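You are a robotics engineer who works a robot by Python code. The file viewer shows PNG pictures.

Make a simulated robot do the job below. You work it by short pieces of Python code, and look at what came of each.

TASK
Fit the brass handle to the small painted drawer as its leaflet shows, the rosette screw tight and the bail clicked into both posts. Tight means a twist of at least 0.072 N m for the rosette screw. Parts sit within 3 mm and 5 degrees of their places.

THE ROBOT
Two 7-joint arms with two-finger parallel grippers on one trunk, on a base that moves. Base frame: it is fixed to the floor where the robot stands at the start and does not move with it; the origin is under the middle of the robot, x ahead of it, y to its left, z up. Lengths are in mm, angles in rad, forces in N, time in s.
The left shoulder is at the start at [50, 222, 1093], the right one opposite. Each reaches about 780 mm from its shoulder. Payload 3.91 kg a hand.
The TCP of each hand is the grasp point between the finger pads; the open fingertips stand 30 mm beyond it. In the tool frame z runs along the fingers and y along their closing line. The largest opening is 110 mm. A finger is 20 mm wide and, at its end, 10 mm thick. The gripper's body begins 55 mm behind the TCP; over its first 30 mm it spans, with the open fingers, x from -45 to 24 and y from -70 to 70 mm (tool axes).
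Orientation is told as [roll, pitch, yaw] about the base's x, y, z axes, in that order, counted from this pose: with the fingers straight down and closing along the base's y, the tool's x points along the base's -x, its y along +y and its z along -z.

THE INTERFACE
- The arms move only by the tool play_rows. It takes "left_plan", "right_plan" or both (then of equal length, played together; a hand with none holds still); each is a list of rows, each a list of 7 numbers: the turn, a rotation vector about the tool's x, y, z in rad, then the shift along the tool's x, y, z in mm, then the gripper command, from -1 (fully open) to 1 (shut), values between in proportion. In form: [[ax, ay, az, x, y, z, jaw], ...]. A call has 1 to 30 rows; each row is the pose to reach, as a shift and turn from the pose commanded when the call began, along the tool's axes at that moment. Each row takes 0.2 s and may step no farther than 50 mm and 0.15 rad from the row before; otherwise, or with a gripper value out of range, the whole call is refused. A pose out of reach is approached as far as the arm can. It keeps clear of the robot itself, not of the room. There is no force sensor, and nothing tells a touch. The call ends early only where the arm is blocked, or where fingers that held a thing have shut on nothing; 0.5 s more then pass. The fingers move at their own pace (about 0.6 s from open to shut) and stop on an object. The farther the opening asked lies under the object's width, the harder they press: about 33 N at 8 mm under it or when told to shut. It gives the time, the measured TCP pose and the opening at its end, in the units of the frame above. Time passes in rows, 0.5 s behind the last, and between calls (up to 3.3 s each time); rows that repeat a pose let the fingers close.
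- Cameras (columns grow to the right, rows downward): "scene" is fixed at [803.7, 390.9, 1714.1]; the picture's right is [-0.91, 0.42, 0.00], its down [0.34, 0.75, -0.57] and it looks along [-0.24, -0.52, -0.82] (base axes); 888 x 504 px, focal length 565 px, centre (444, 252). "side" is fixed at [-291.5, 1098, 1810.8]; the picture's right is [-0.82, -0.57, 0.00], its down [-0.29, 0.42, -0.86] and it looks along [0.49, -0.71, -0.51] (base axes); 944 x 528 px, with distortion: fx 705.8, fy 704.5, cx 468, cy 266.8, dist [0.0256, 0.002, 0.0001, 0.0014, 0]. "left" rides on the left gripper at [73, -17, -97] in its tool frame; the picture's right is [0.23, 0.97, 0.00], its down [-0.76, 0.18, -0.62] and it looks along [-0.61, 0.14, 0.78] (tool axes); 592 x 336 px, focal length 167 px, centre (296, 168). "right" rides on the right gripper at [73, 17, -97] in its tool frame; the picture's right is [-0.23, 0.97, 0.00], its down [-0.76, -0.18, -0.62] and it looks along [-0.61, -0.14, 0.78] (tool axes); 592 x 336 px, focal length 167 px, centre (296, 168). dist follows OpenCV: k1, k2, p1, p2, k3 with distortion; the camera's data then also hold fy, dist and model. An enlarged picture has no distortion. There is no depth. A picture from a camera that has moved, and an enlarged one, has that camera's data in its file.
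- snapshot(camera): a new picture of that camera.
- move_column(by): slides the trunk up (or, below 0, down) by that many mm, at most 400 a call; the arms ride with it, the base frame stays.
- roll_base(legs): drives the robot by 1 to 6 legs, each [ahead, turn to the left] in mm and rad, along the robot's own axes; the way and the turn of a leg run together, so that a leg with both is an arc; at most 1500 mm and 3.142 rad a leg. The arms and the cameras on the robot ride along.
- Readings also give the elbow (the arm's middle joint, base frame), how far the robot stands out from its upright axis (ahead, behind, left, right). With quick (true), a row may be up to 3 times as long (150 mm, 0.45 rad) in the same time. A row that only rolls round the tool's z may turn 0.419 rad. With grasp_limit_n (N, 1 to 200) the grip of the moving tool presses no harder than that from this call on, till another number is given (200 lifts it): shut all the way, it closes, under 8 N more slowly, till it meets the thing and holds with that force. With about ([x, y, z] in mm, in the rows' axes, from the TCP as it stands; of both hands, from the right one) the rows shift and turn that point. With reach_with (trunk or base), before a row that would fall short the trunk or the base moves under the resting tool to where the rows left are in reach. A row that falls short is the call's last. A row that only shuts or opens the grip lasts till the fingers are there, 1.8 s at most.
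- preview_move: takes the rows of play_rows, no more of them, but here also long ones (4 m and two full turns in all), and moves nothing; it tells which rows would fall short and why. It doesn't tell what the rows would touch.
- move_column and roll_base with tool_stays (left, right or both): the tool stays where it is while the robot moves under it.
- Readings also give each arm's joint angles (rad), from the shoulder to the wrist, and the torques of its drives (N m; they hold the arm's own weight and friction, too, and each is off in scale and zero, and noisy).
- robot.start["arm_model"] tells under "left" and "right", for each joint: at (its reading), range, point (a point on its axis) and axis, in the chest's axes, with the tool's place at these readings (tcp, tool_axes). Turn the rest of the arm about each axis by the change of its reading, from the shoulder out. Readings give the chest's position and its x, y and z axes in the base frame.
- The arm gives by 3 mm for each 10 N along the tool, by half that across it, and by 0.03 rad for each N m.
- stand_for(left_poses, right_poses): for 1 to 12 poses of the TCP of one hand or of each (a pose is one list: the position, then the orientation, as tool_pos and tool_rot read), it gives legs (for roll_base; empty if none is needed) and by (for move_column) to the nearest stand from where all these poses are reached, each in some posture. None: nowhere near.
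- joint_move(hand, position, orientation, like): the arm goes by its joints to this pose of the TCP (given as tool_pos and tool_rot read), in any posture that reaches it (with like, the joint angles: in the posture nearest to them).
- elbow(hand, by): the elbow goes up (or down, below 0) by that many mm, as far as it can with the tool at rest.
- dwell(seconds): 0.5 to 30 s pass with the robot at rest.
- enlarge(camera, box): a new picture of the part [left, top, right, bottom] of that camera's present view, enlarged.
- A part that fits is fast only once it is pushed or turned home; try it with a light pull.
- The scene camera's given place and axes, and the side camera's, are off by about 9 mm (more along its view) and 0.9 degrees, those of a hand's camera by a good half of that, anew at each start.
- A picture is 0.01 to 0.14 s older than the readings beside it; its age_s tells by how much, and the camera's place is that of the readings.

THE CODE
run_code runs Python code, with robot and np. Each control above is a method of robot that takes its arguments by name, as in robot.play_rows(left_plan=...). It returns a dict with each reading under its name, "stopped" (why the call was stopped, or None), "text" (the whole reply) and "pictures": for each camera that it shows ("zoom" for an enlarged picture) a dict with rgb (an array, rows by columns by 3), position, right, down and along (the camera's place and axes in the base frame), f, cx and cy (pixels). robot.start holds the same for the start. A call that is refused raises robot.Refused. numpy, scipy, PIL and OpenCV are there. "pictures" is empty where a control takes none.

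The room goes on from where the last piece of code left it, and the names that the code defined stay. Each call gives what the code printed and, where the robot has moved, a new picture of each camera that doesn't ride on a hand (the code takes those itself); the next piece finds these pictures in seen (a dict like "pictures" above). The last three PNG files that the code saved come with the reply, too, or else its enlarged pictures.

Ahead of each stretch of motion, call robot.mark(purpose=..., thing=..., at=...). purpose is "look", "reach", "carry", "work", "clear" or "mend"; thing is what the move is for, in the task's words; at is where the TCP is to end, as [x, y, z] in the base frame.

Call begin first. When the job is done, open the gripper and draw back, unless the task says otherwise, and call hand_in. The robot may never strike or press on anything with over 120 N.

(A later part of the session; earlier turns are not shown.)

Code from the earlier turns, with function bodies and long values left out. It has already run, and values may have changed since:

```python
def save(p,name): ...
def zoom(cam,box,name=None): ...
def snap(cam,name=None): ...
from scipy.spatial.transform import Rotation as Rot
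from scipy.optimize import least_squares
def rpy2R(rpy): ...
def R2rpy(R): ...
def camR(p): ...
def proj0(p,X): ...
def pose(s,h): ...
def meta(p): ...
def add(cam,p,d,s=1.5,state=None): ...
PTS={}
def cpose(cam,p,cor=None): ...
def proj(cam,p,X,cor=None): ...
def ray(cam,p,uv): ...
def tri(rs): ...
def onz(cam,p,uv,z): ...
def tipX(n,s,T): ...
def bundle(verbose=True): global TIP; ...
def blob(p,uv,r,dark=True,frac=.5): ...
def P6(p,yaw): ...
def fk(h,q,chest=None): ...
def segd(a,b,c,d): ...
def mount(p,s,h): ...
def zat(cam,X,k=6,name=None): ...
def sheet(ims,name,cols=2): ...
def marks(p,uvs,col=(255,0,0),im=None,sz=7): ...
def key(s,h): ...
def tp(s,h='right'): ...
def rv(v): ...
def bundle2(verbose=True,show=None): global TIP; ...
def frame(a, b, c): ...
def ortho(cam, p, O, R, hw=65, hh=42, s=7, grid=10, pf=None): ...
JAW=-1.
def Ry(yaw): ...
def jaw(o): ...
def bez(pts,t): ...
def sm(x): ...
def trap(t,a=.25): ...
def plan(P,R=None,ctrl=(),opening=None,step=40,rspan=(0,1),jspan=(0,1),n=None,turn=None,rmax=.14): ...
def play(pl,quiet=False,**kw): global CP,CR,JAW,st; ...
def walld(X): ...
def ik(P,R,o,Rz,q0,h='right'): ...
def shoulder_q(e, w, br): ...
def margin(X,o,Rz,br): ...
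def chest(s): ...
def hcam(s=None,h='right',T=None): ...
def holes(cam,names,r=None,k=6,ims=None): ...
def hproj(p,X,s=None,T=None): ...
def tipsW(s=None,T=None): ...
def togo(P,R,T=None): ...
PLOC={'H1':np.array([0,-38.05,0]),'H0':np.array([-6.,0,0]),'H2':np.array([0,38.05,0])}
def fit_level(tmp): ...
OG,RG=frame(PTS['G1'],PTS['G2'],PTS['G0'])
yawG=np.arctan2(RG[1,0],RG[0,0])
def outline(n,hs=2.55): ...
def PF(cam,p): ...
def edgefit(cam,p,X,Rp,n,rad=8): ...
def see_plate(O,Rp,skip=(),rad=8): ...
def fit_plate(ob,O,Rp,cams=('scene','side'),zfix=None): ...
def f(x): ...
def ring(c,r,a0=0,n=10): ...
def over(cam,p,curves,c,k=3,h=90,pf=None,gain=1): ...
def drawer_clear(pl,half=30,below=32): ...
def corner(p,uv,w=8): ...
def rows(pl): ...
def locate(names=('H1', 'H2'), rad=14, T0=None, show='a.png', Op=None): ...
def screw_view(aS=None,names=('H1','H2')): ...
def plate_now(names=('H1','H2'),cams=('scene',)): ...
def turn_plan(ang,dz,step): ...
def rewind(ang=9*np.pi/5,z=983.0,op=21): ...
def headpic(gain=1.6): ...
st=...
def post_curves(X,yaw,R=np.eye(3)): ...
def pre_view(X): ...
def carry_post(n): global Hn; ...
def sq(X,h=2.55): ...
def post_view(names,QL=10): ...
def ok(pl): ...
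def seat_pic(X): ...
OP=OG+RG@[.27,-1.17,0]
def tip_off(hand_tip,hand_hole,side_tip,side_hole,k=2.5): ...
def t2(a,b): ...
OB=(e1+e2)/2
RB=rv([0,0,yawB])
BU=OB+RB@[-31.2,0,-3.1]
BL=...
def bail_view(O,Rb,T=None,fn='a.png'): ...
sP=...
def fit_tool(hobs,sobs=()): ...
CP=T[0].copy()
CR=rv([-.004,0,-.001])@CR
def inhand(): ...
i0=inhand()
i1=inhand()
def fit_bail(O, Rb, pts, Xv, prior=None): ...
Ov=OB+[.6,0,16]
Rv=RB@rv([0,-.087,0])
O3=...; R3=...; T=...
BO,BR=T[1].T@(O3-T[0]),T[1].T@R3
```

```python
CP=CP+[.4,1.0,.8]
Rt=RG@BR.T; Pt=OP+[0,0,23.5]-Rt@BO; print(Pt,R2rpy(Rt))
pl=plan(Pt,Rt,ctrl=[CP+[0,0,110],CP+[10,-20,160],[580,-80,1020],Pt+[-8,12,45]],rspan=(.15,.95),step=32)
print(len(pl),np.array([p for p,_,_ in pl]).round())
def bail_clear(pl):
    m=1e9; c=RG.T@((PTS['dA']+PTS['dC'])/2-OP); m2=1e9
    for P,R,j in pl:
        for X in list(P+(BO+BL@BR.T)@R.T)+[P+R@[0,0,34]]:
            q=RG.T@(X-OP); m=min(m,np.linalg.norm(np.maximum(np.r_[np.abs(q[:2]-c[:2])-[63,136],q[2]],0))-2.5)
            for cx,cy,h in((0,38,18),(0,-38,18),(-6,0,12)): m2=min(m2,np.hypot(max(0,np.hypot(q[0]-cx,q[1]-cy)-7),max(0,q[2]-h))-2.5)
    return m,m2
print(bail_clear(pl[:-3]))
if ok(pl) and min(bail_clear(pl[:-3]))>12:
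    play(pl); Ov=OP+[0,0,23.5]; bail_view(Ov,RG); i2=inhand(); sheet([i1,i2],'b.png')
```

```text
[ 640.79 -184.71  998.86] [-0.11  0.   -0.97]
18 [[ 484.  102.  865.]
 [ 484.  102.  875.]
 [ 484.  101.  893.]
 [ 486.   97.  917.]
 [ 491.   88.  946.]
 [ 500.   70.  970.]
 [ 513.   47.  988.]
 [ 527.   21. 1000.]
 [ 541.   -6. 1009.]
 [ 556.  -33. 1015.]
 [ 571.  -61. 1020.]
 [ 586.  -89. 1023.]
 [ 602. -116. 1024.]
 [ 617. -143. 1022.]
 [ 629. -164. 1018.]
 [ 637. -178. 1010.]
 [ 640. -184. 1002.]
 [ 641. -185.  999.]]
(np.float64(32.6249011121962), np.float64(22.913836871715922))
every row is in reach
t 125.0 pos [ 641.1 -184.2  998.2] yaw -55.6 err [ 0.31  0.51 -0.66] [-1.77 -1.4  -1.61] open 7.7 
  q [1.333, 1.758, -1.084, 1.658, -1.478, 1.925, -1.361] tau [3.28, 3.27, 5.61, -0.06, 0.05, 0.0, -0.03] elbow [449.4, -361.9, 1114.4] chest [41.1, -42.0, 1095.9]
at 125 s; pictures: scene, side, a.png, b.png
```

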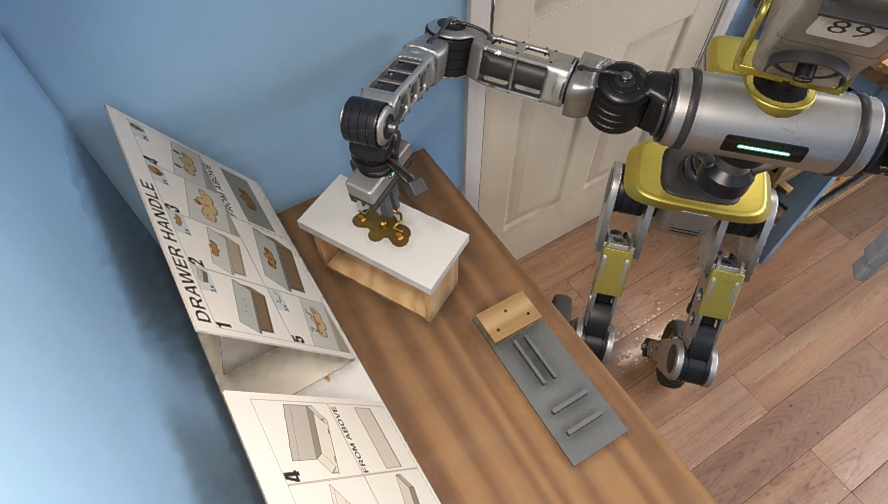

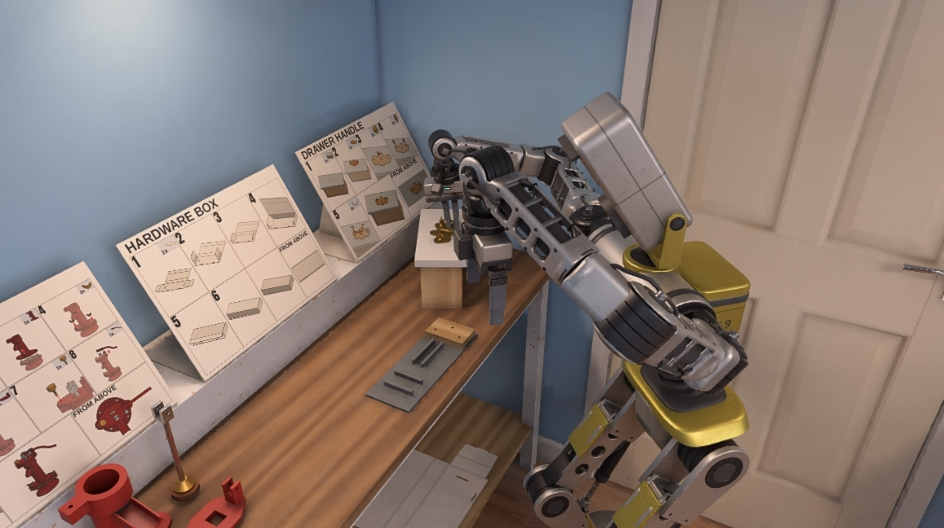

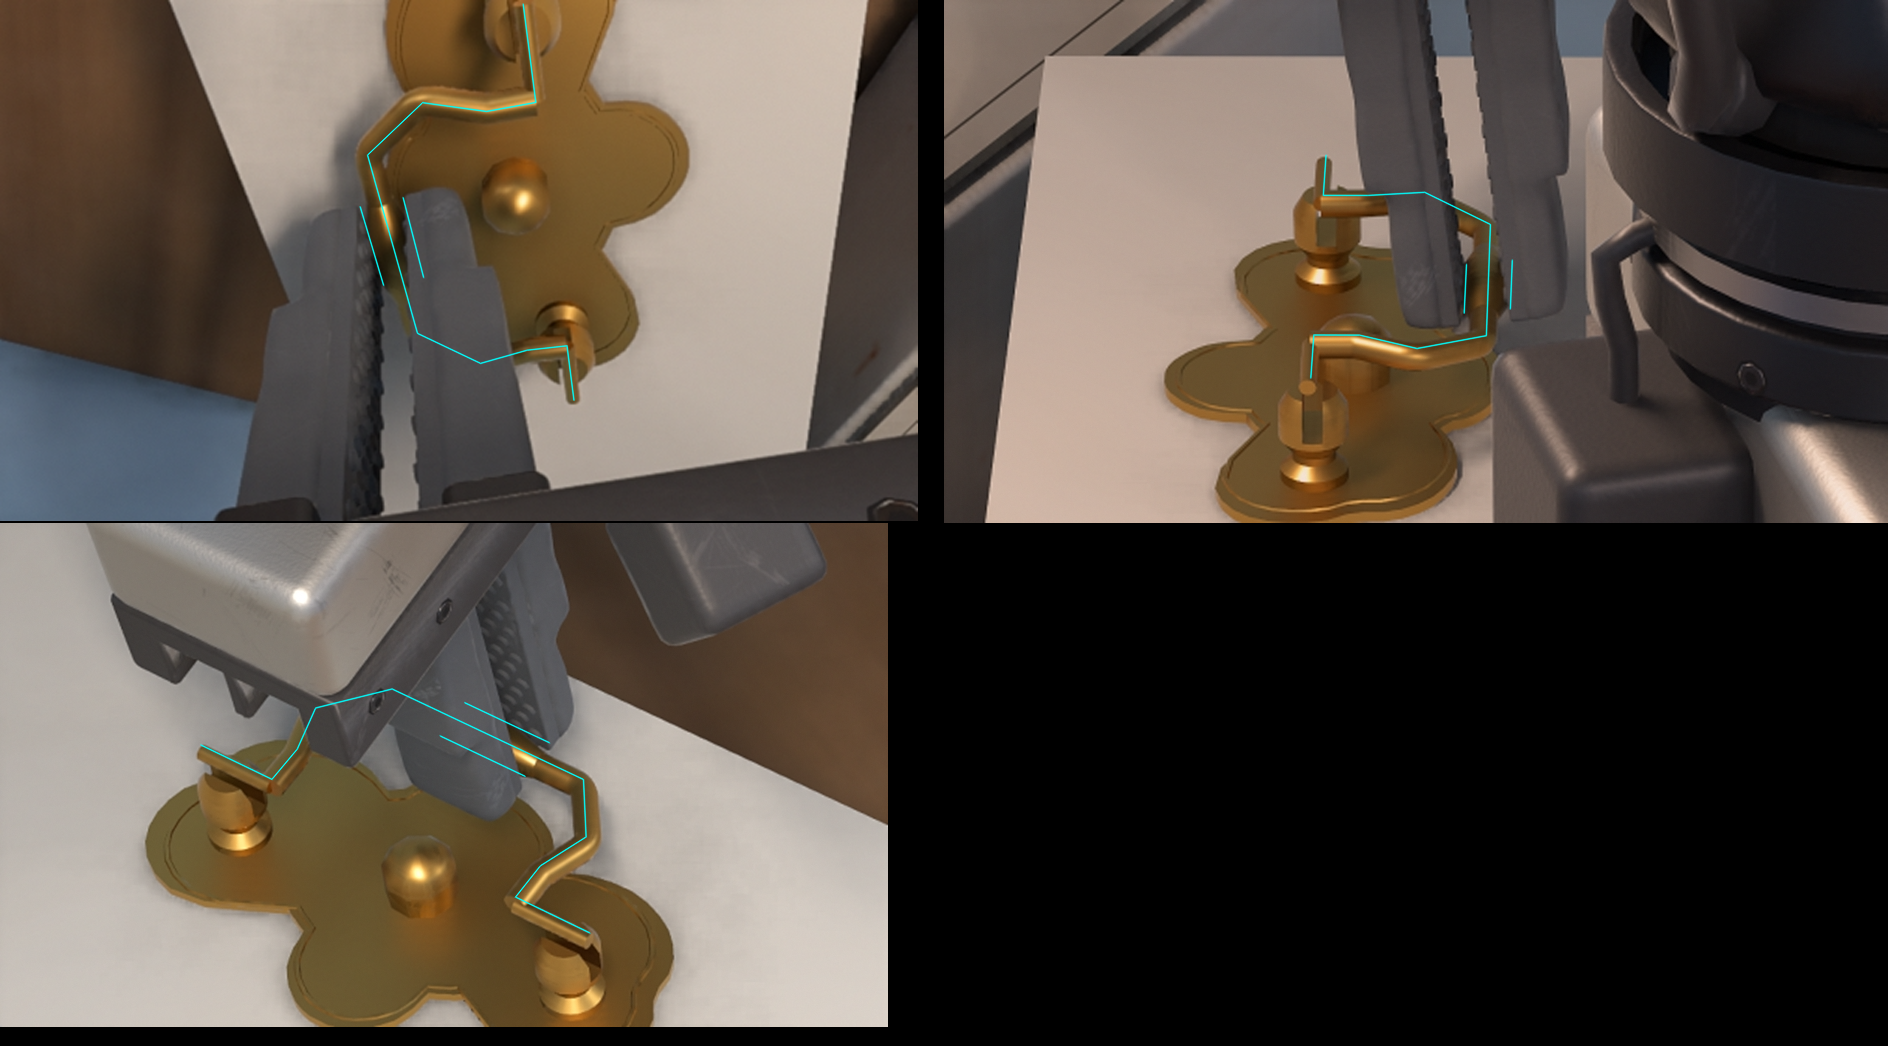

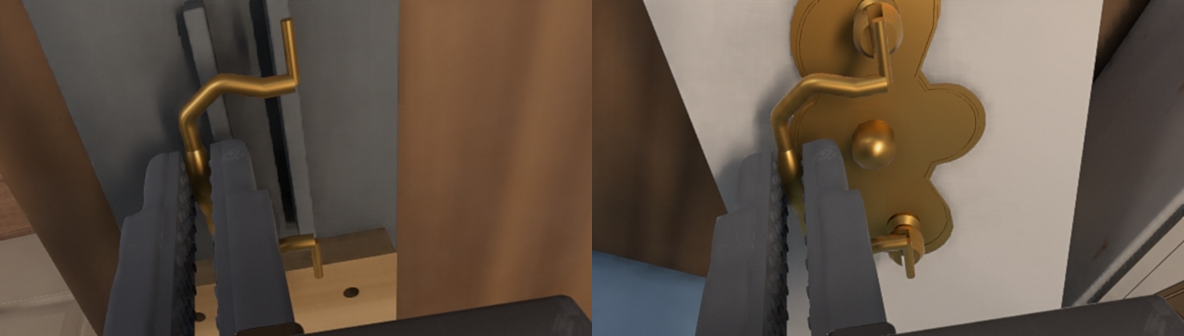

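```python
O4,R4,T=fit_bail(Ov,RG,{'side':{9:(1307.5,387),0:(1323.5,164),6:(1416,358)},'scene':{0:(201,753),9:(589,941),5:(583,786)},'right':{9:(522,7),8:(533,103),0:(572,399),1:(566,347)}},Ov+RG@[-18,0,0])
print(RG.T@(O4-OP),np.degrees(Rot.from_matrix(RG.T@R4).as_rotvec()),T[0]-CP)
def pin_view(fn='b.png'):
    out=[]
    for n in('H2','H1'):
        X=OP+RG@PLOC[n]+[0,0,14]
        for cam,k,kk,h in(('side',18,3.3,70),('scene',18,2.3,100),('right',6,2.3,100)):
            p=zat(cam,X,k); out.append(over(cam,p,[],X,kk,h,gain=1.4))
    sheet(out,fn,3)
pin_view()
```

```text
res [ 0.18  0.23  0.14  0.2  -1.02 -0.47 -0.15 -0.38  0.07 -0.21 -0.03  0.35 -0.34 -0.19  0.56  0.55  0.3   0.15 -0.31 -0.91 -0.28  0.69 -0.49  0.04
  0.04  0.16]
[ 0.45  0.09 21.55] [ 0.05  0.35 -0.08] [ 0.06  1.13 -1.1 ]
at 125 s; pictures: b.png
```

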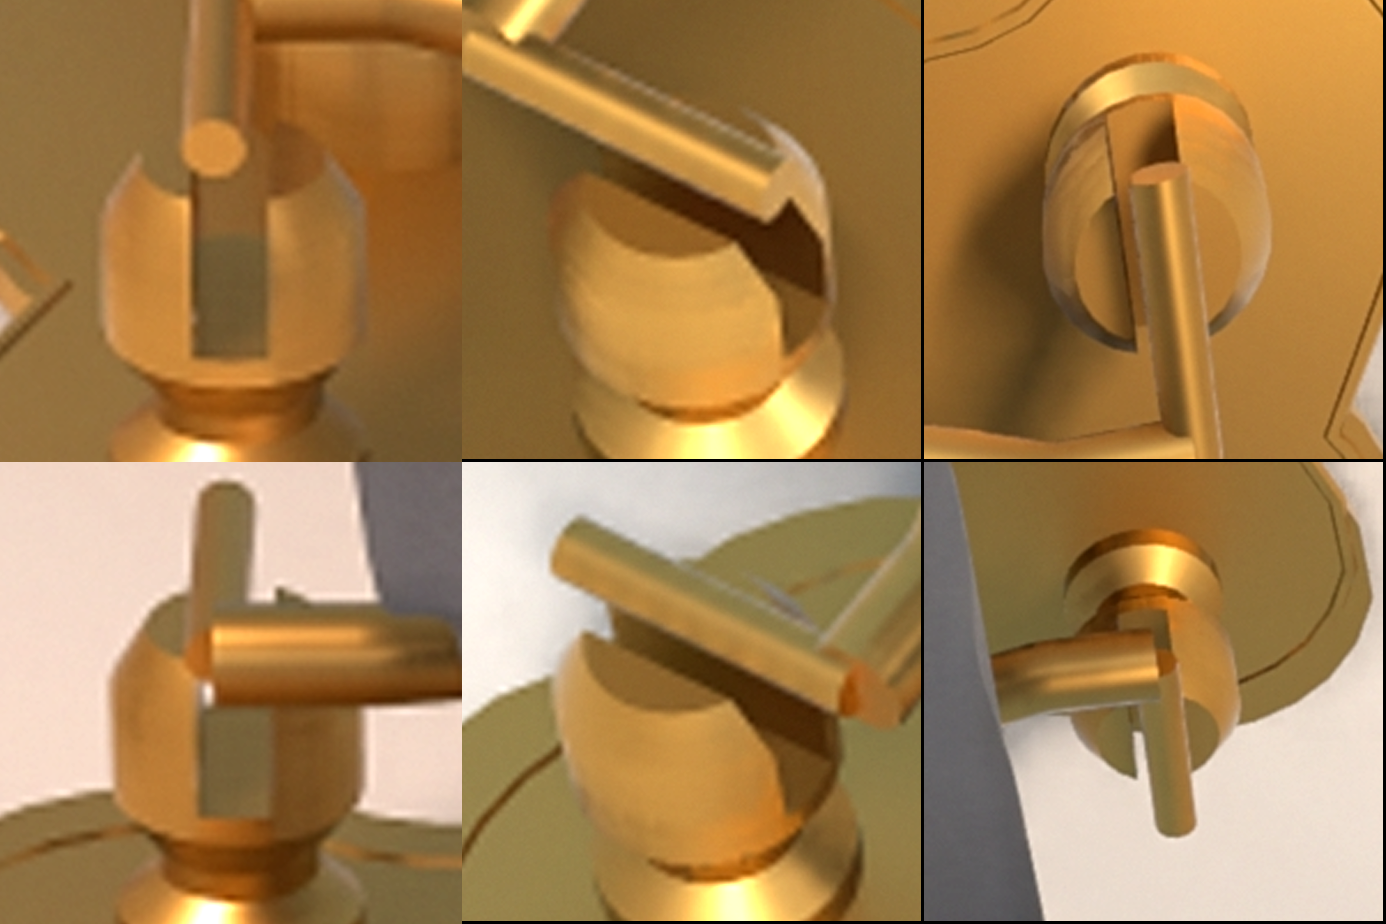

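```python
play(plan(CP+RG@[-.65,0,-1.8],n=2)); pin_view()
```

```text
t 125.6 pos [ 640.6 -183.9  996.4] yaw -55.6 err [ 0.35  1.18 -0.66] [-1.77 -1.4  -1.61] open 7.7 
  q [1.332, 1.759, -1.087, 1.66, -1.478, 1.92, -1.363] tau [3.01, 3.52, 5.55, -0.17, 0.08, 0.01, -0.03] elbow [450.2, -358.3, 1116.3] chest [41.1, -42.0, 1095.8]
at 126 s; pictures: scene, side, b.png
```

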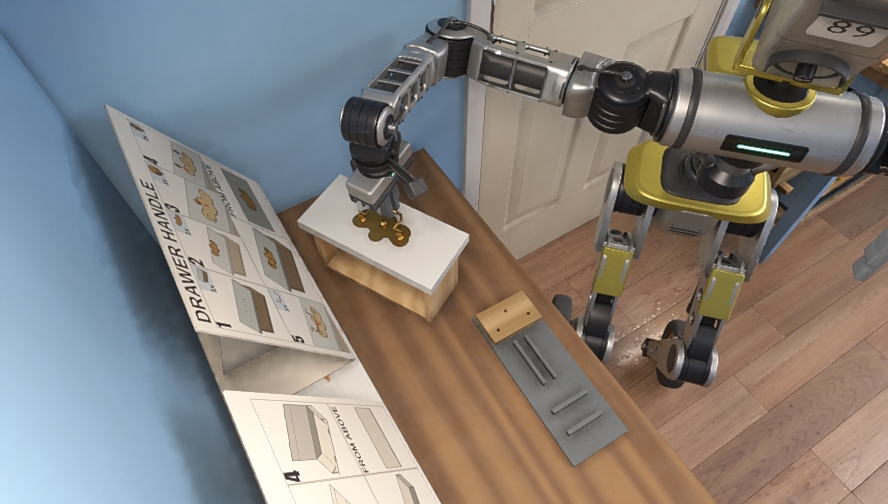

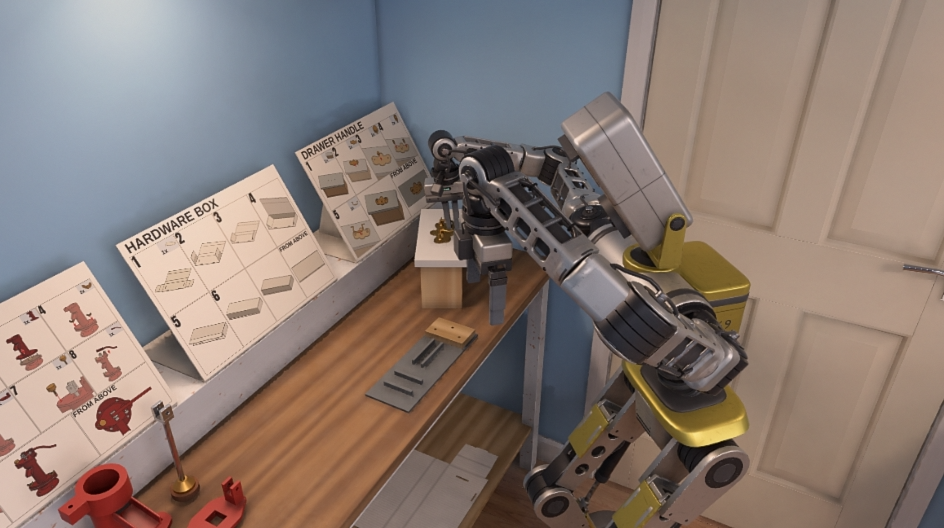

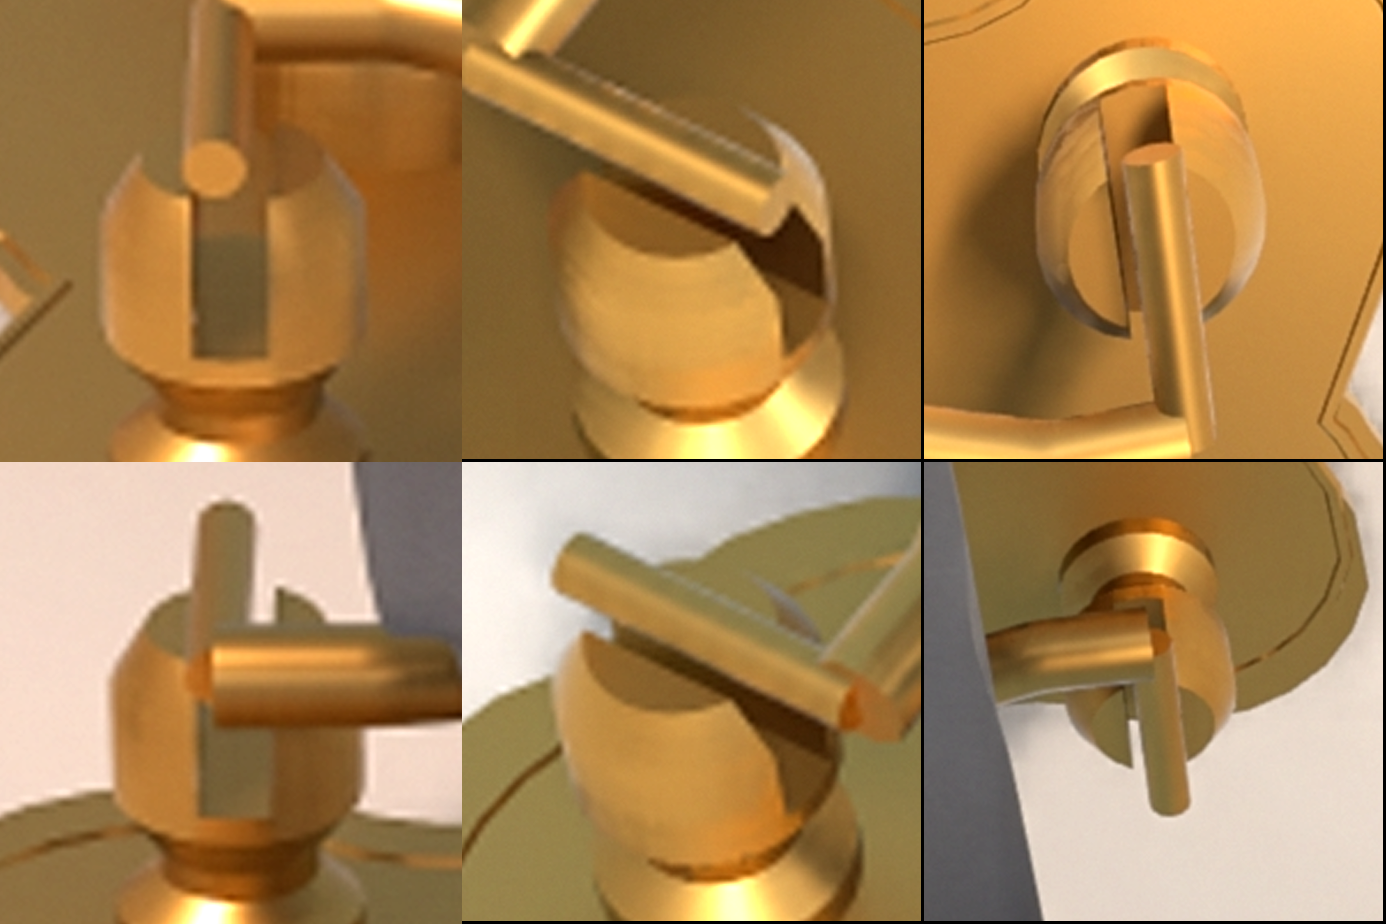

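```python
robot.mark(purpose='work',thing='bail',at=list(map(float,OP+[0,0,11.7]-CR@BO)))
e=RG@[-.6,0,0]; play([(CP+e+[0,0,-z],CR,JAW) for z in(.3,1.2,2.4,3.6)]); pin_view(); i3=inhand(); sheet([i2,i3],'a.png')
```

```text
t 126.7 pos [ 639.6 -184.2  992.9] yaw -55.6 err [-0.16  1.22 -0.56] [-1.77 -1.4  -1.61] open 7.7 
  q [1.328, 1.765, -1.093, 1.667, -1.475, 1.909, -1.363] tau [2.76, 3.62, 5.58, -0.08, 0.1, 0.06, -0.01] elbow [452.5, -363.7, 1116.2] chest [41.1, -42.0, 1095.8]
at 127 s; pictures: scene, side, b.png, a.png
```

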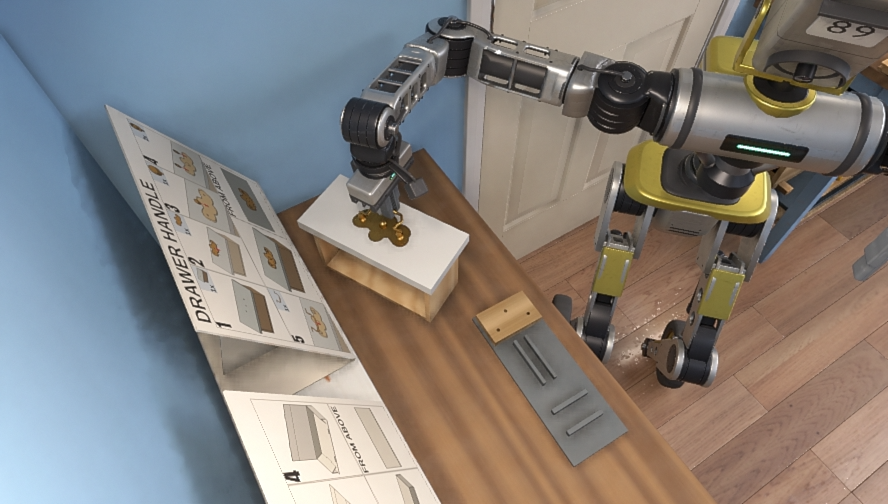

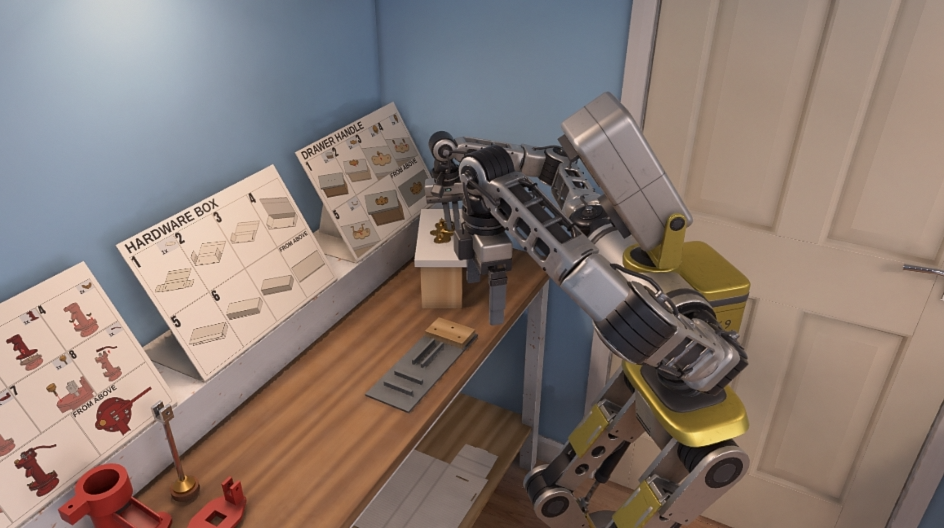

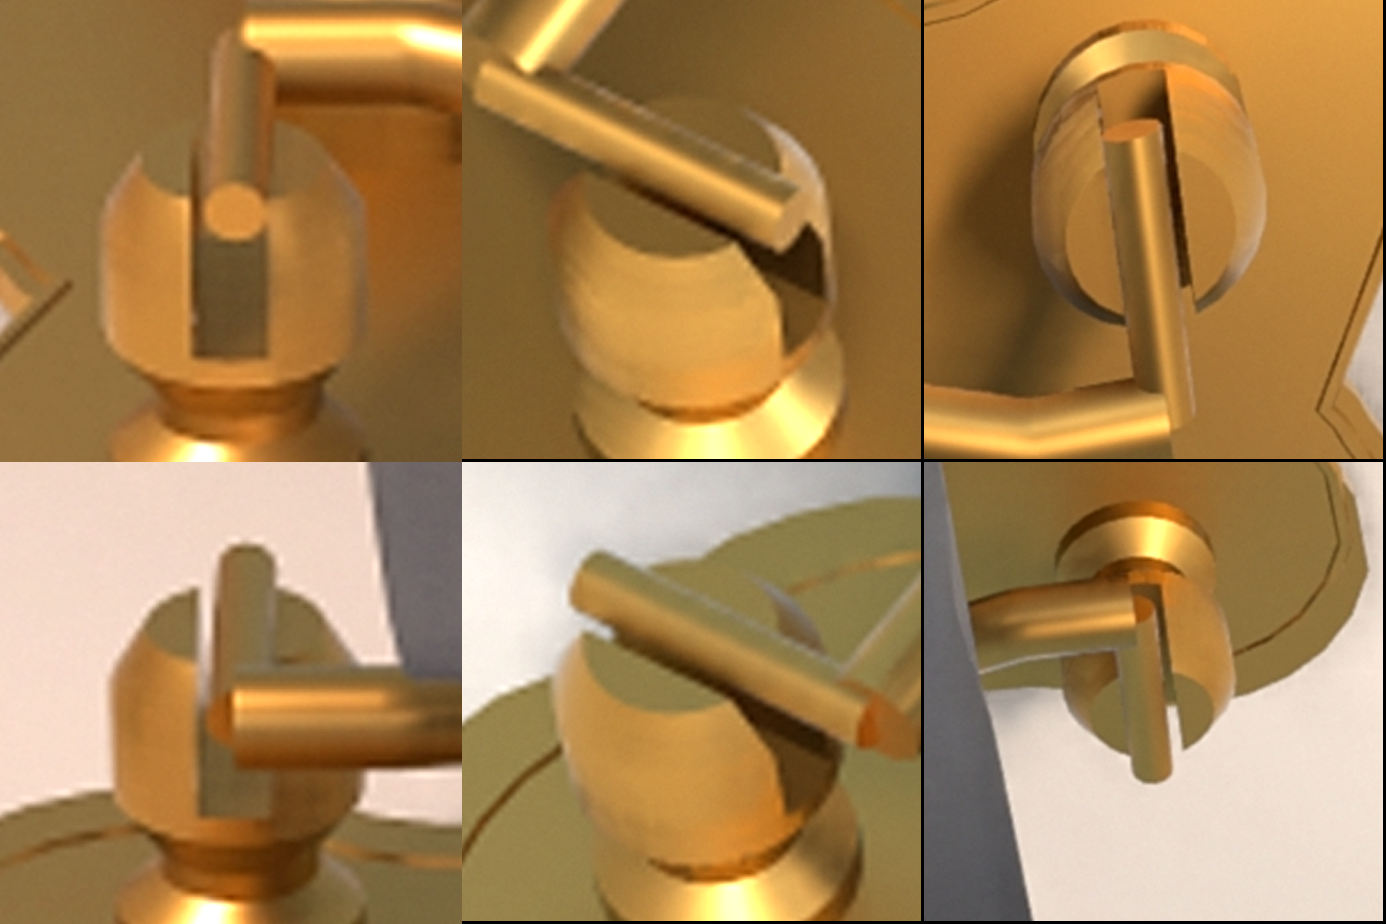

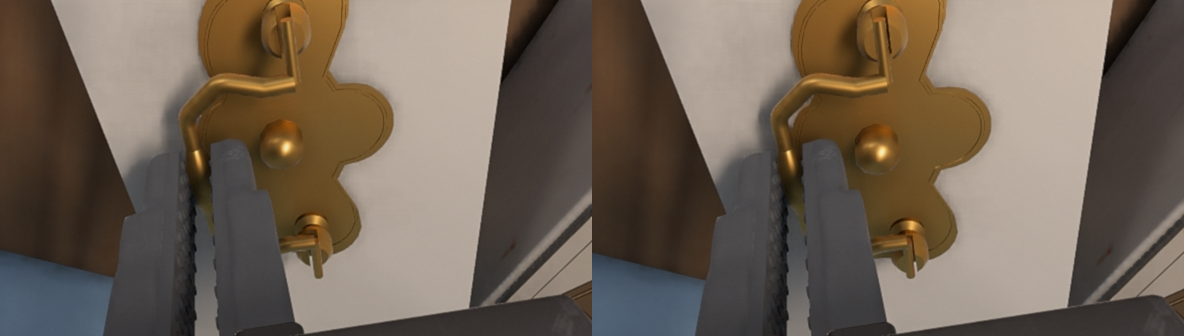

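```python
e=RG@[.2,0,0]; play([(CP+e+[0,0,-z],CR,JAW) for z in(1.3,2.7,4)]); pin_view(); i4=inhand(); sheet([i2,i4],'a.png')
```

```text
t 127.5 pos [ 641.  -184.5  990.8] yaw -55.6 err [1.08 0.81 1.34] [-1.77 -1.4  -1.61] open 7.7 
  q [1.323, 1.768, -1.101, 1.669, -1.475, 1.897, -1.363] tau [2.69, 3.77, 5.55, -0.14, 0.07, 0.05, -0.03] elbow [446.6, -362.5, 1114.1] chest [41.1, -42.0, 1095.9]
at 128 s; pictures: scene, side, b.png, a.png
```

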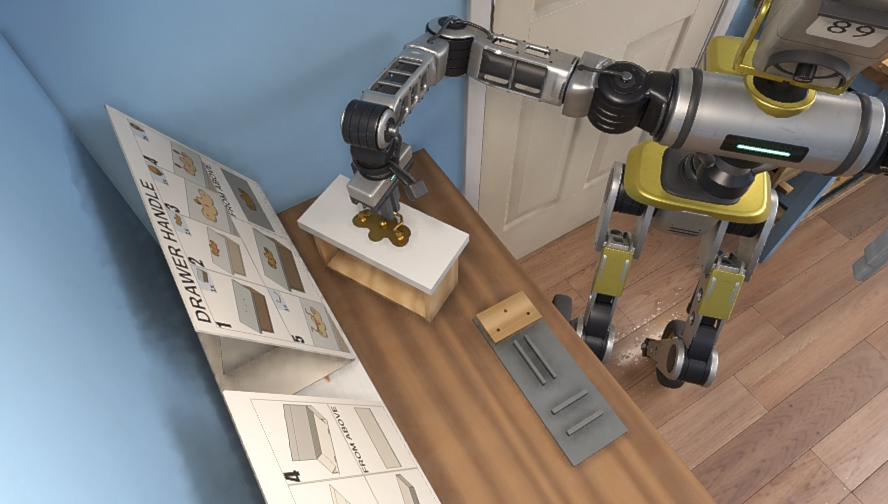

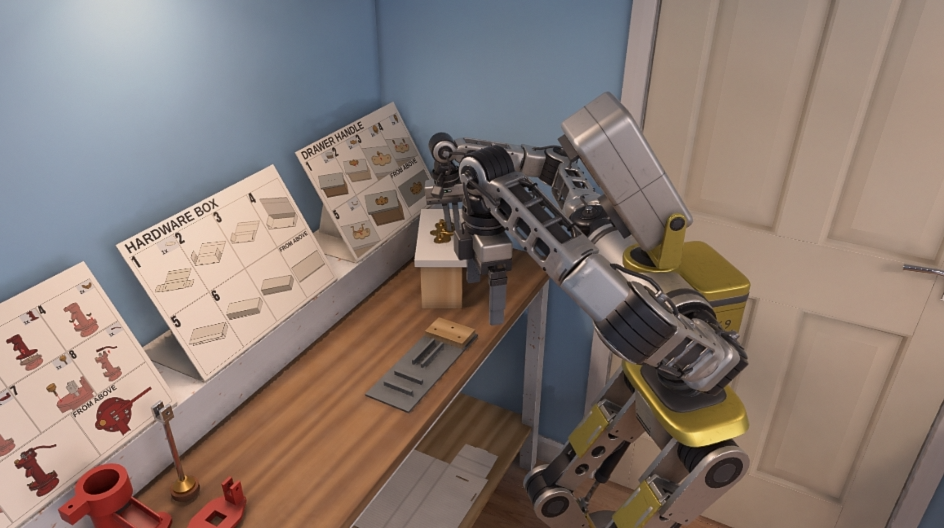

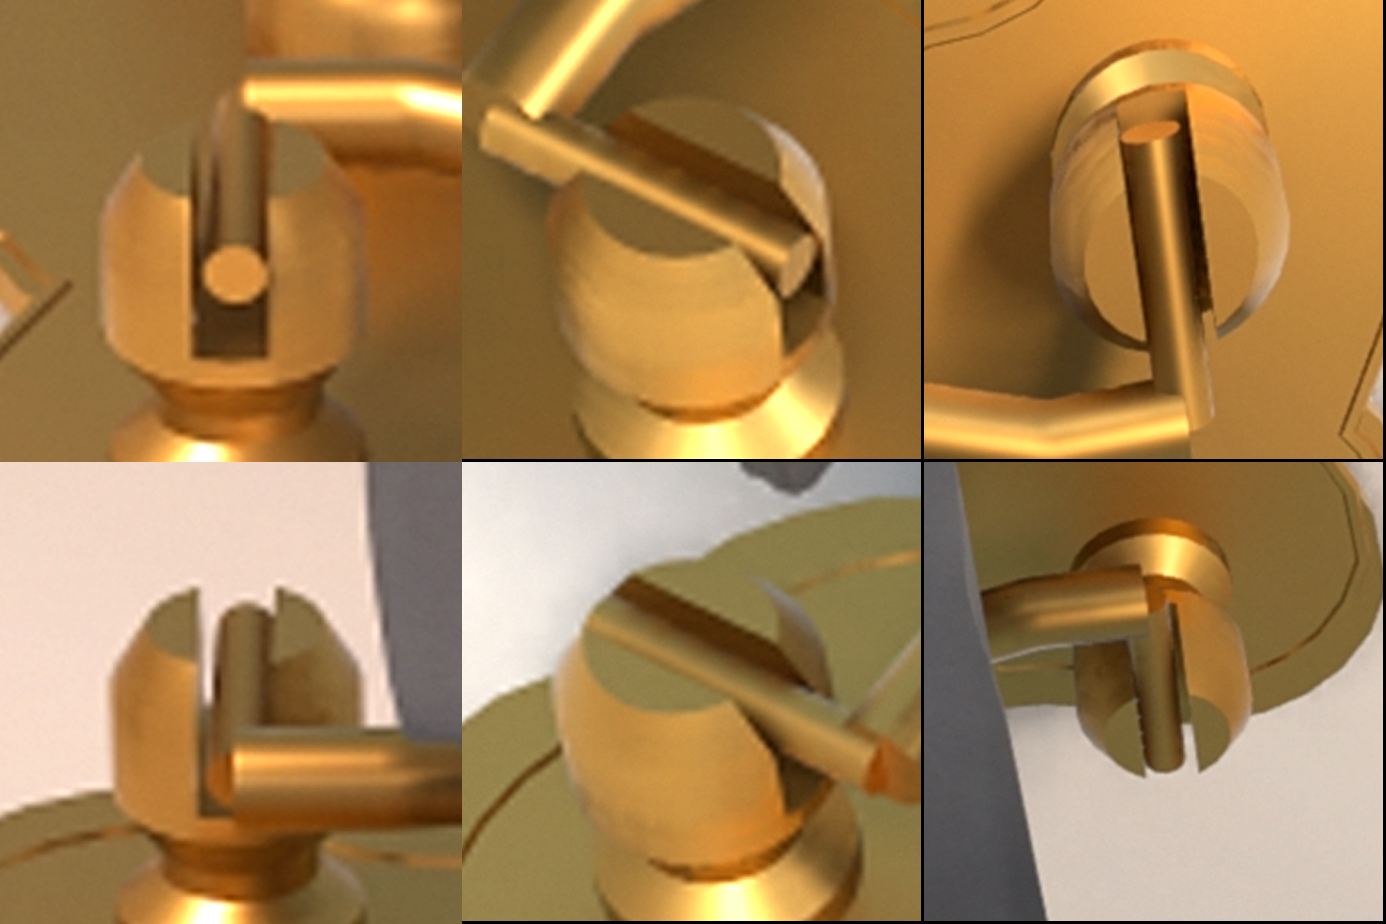

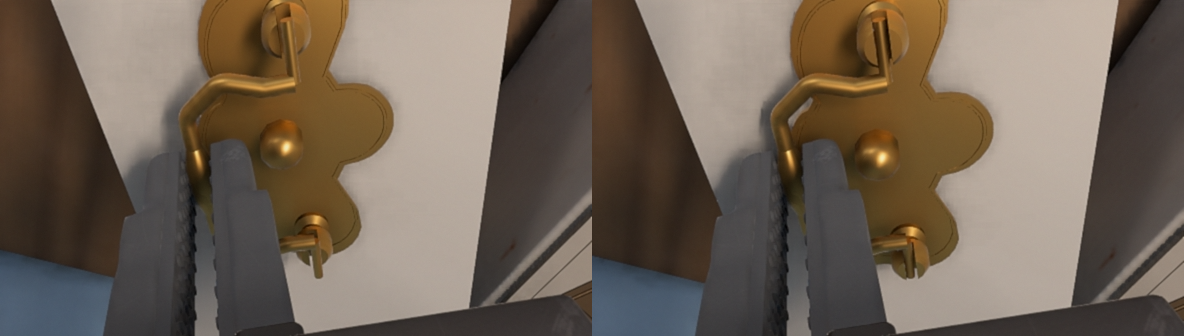

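```python
e=RG@[.2,0,0]; play([(CP+e+[0,0,-z],CR,JAW) for z in(1.1,2.2,3.2)]); pin_view(); i4=inhand(); sheet([i2,i4],'c.png'); Ov=OP+[0,0,12]; bail_view(Ov,RG)
```

```text
t 128.3 pos [ 641.  -185.5  987.5] yaw -55.6 err [ 0.91 -0.31  1.24] [ 1.88 -4.95 -0.63] open 7.7 
  q [1.319, 1.775, -1.108, 1.674, -1.473, 1.881, -1.365] tau [1.99, 3.84, 4.65, -0.05, 0.13, 0.41, -0.05] elbow [446.1, -366.4, 1113.5] chest [41.0, -41.9, 1095.9]
at 128 s; pictures: scene, side, b.png, c.png, a.png
```

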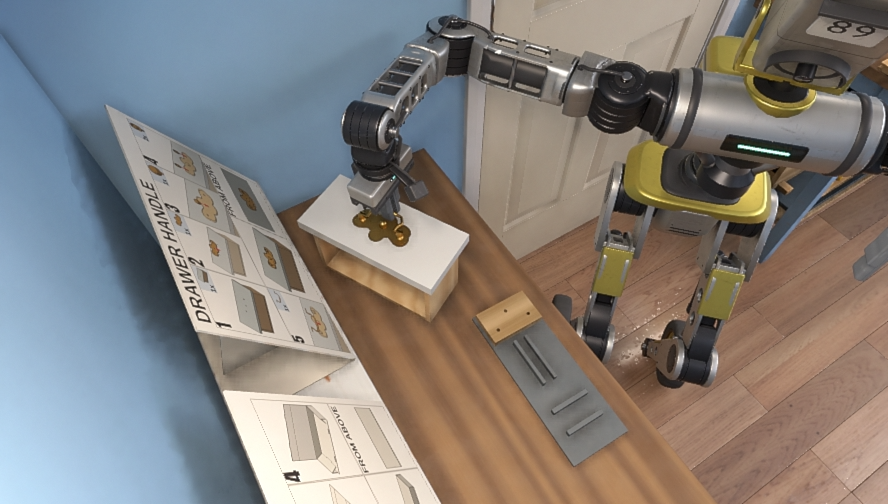

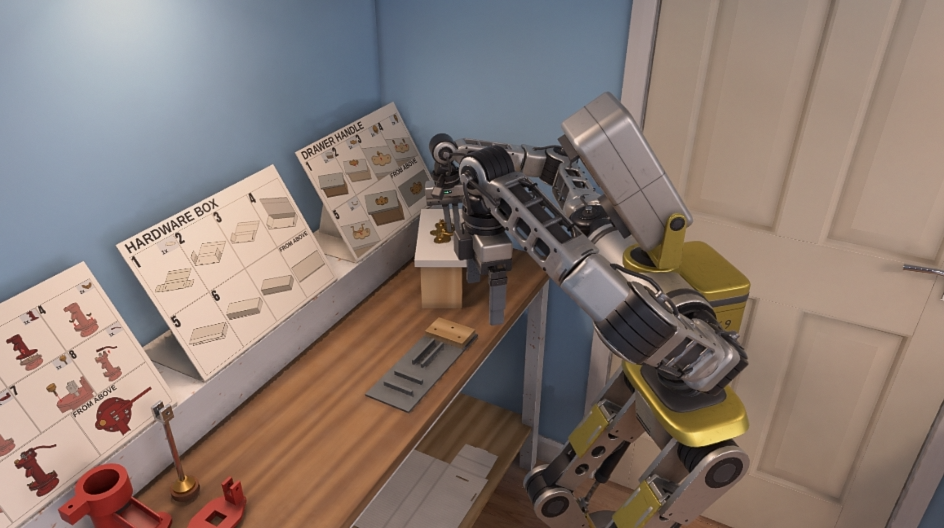

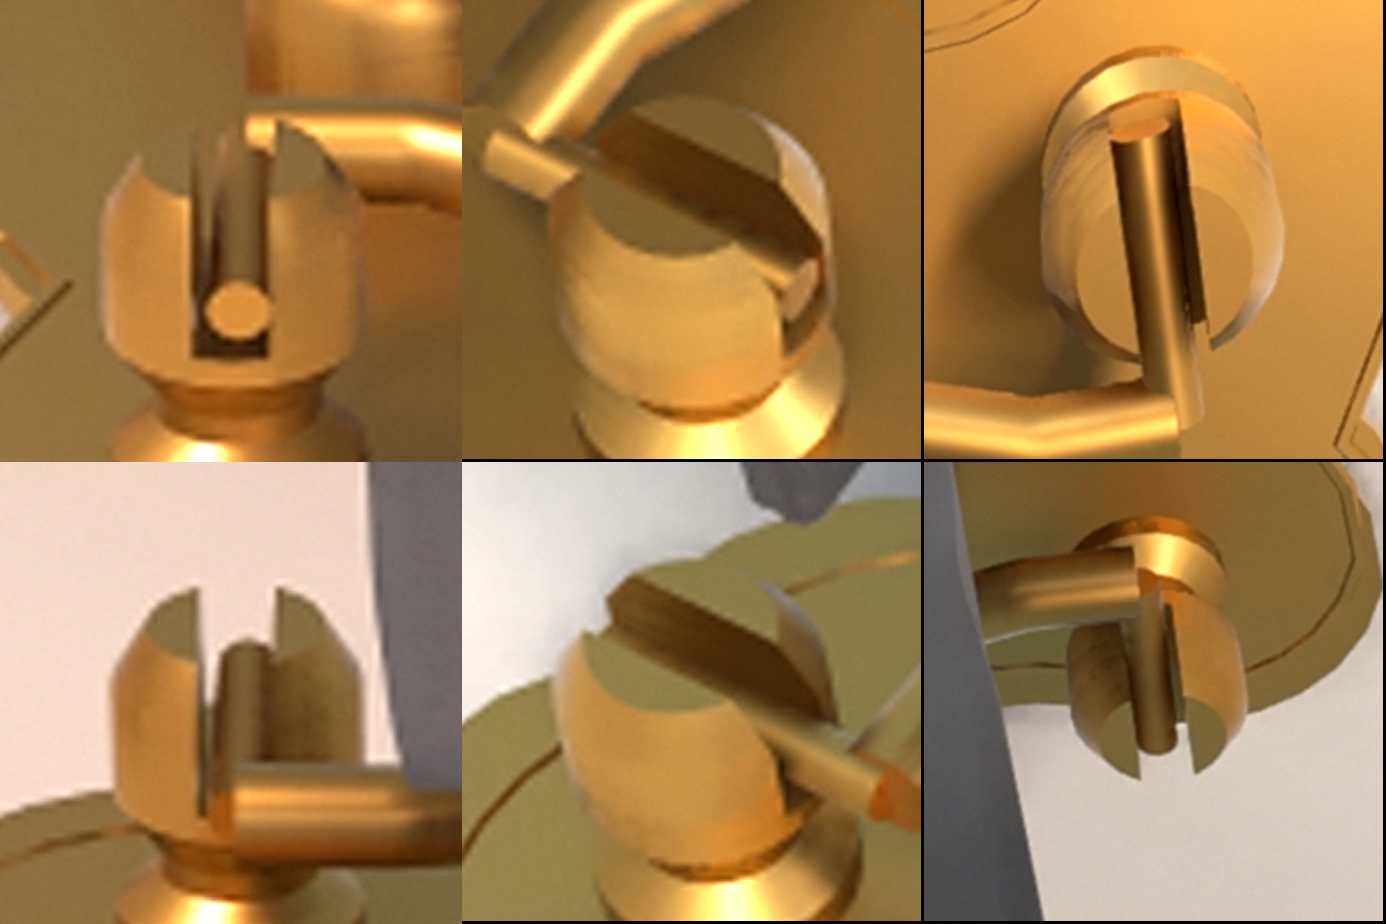

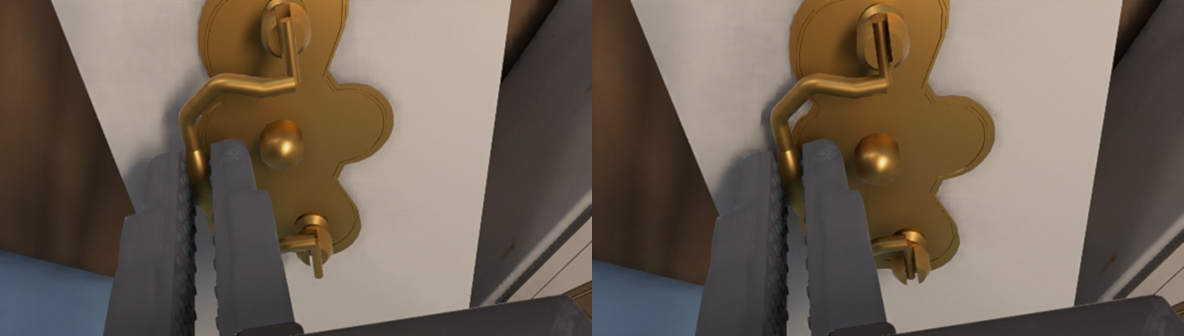

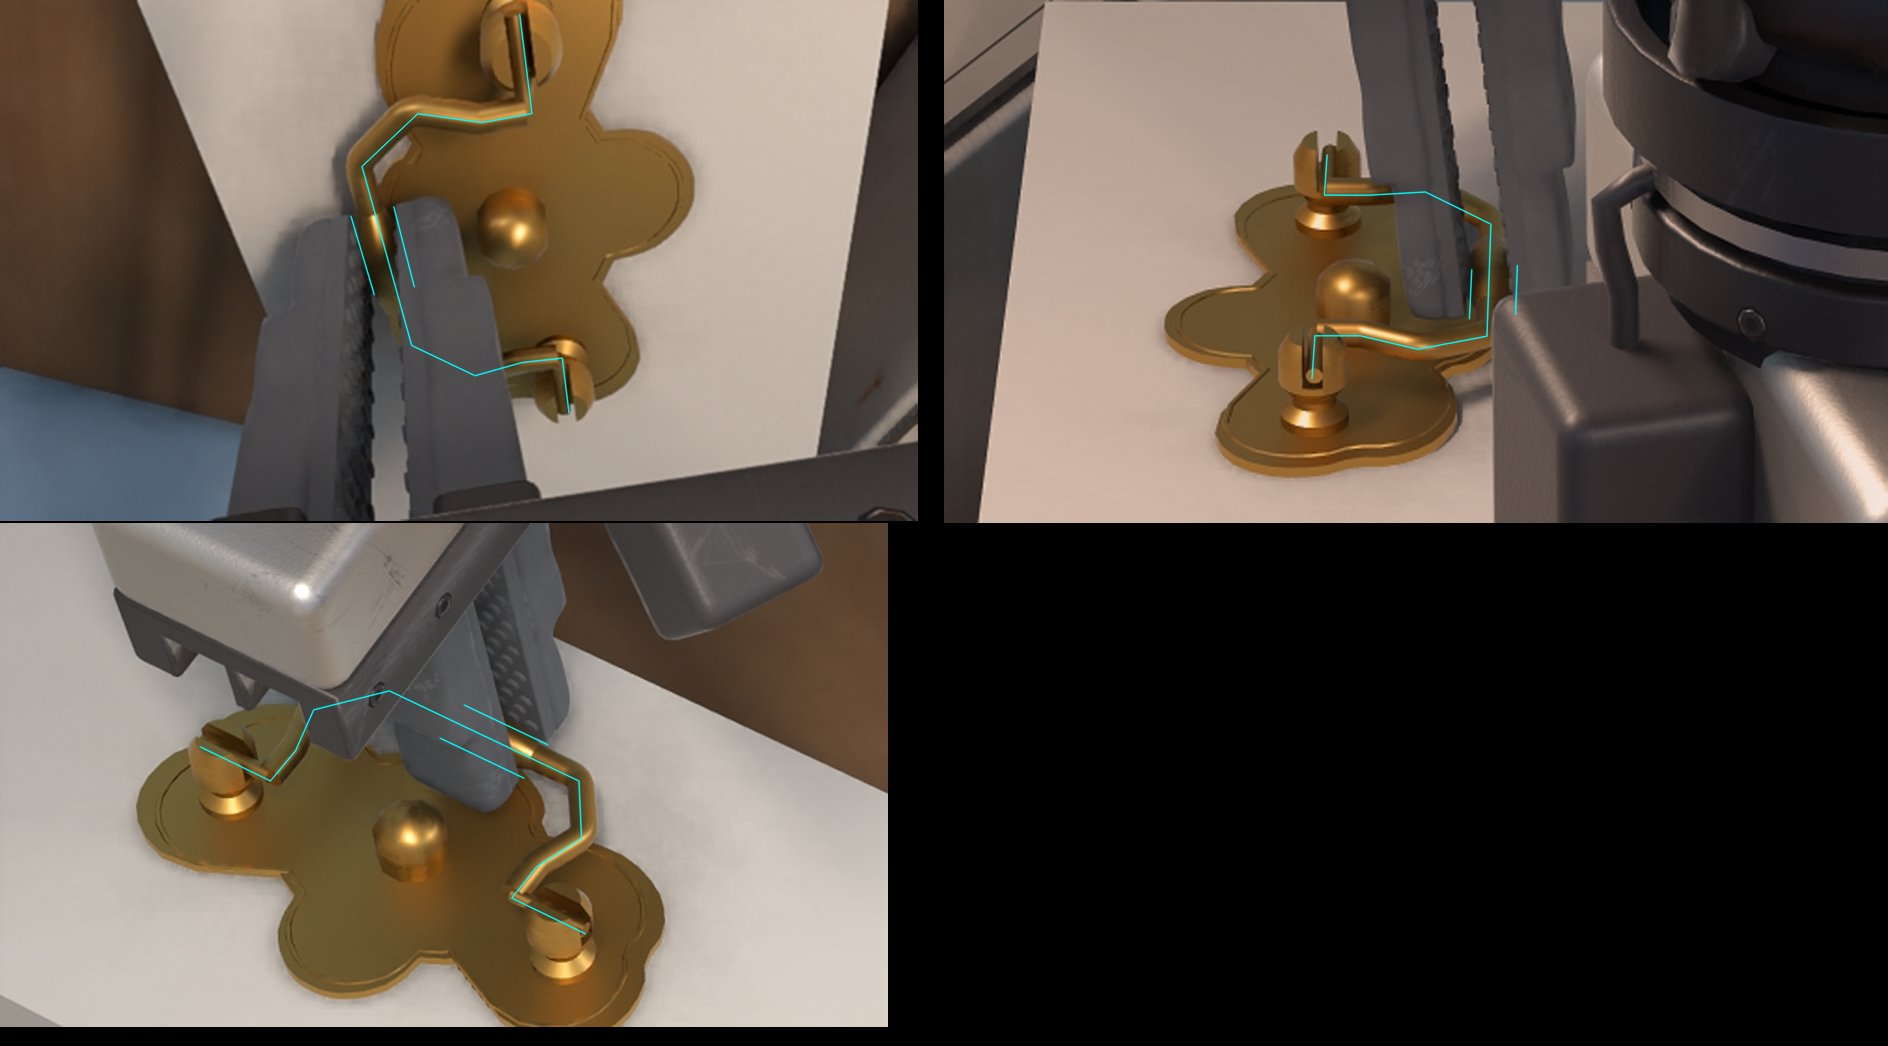

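```python
e=RG@[.5,0,0]; play([(CP+e+[0,0,-z],CR,JAW) for z in(1.2,2.5)]); pin_view(); i4=inhand(); sheet([i2,i4],'c.png'); bail_view(Ov,RG)
```

```text
t 128.9 pos [ 639.9 -184.4  986.5] yaw -55.6 err [-0.6   0.51  2.74] [ 1.88 -4.95 -0.63] open 7.7 
  q [1.316, 1.773, -1.11, 1.672, -1.473, 1.876, -1.367] tau [0.93, 3.82, 3.28, 0.17, 0.07, 0.36, -0.08] elbow [447.5, -362.4, 1117.4] chest [40.7, -41.8, 1096.0]
at 129 s; pictures: scene, side, b.png, c.png, a.png
```

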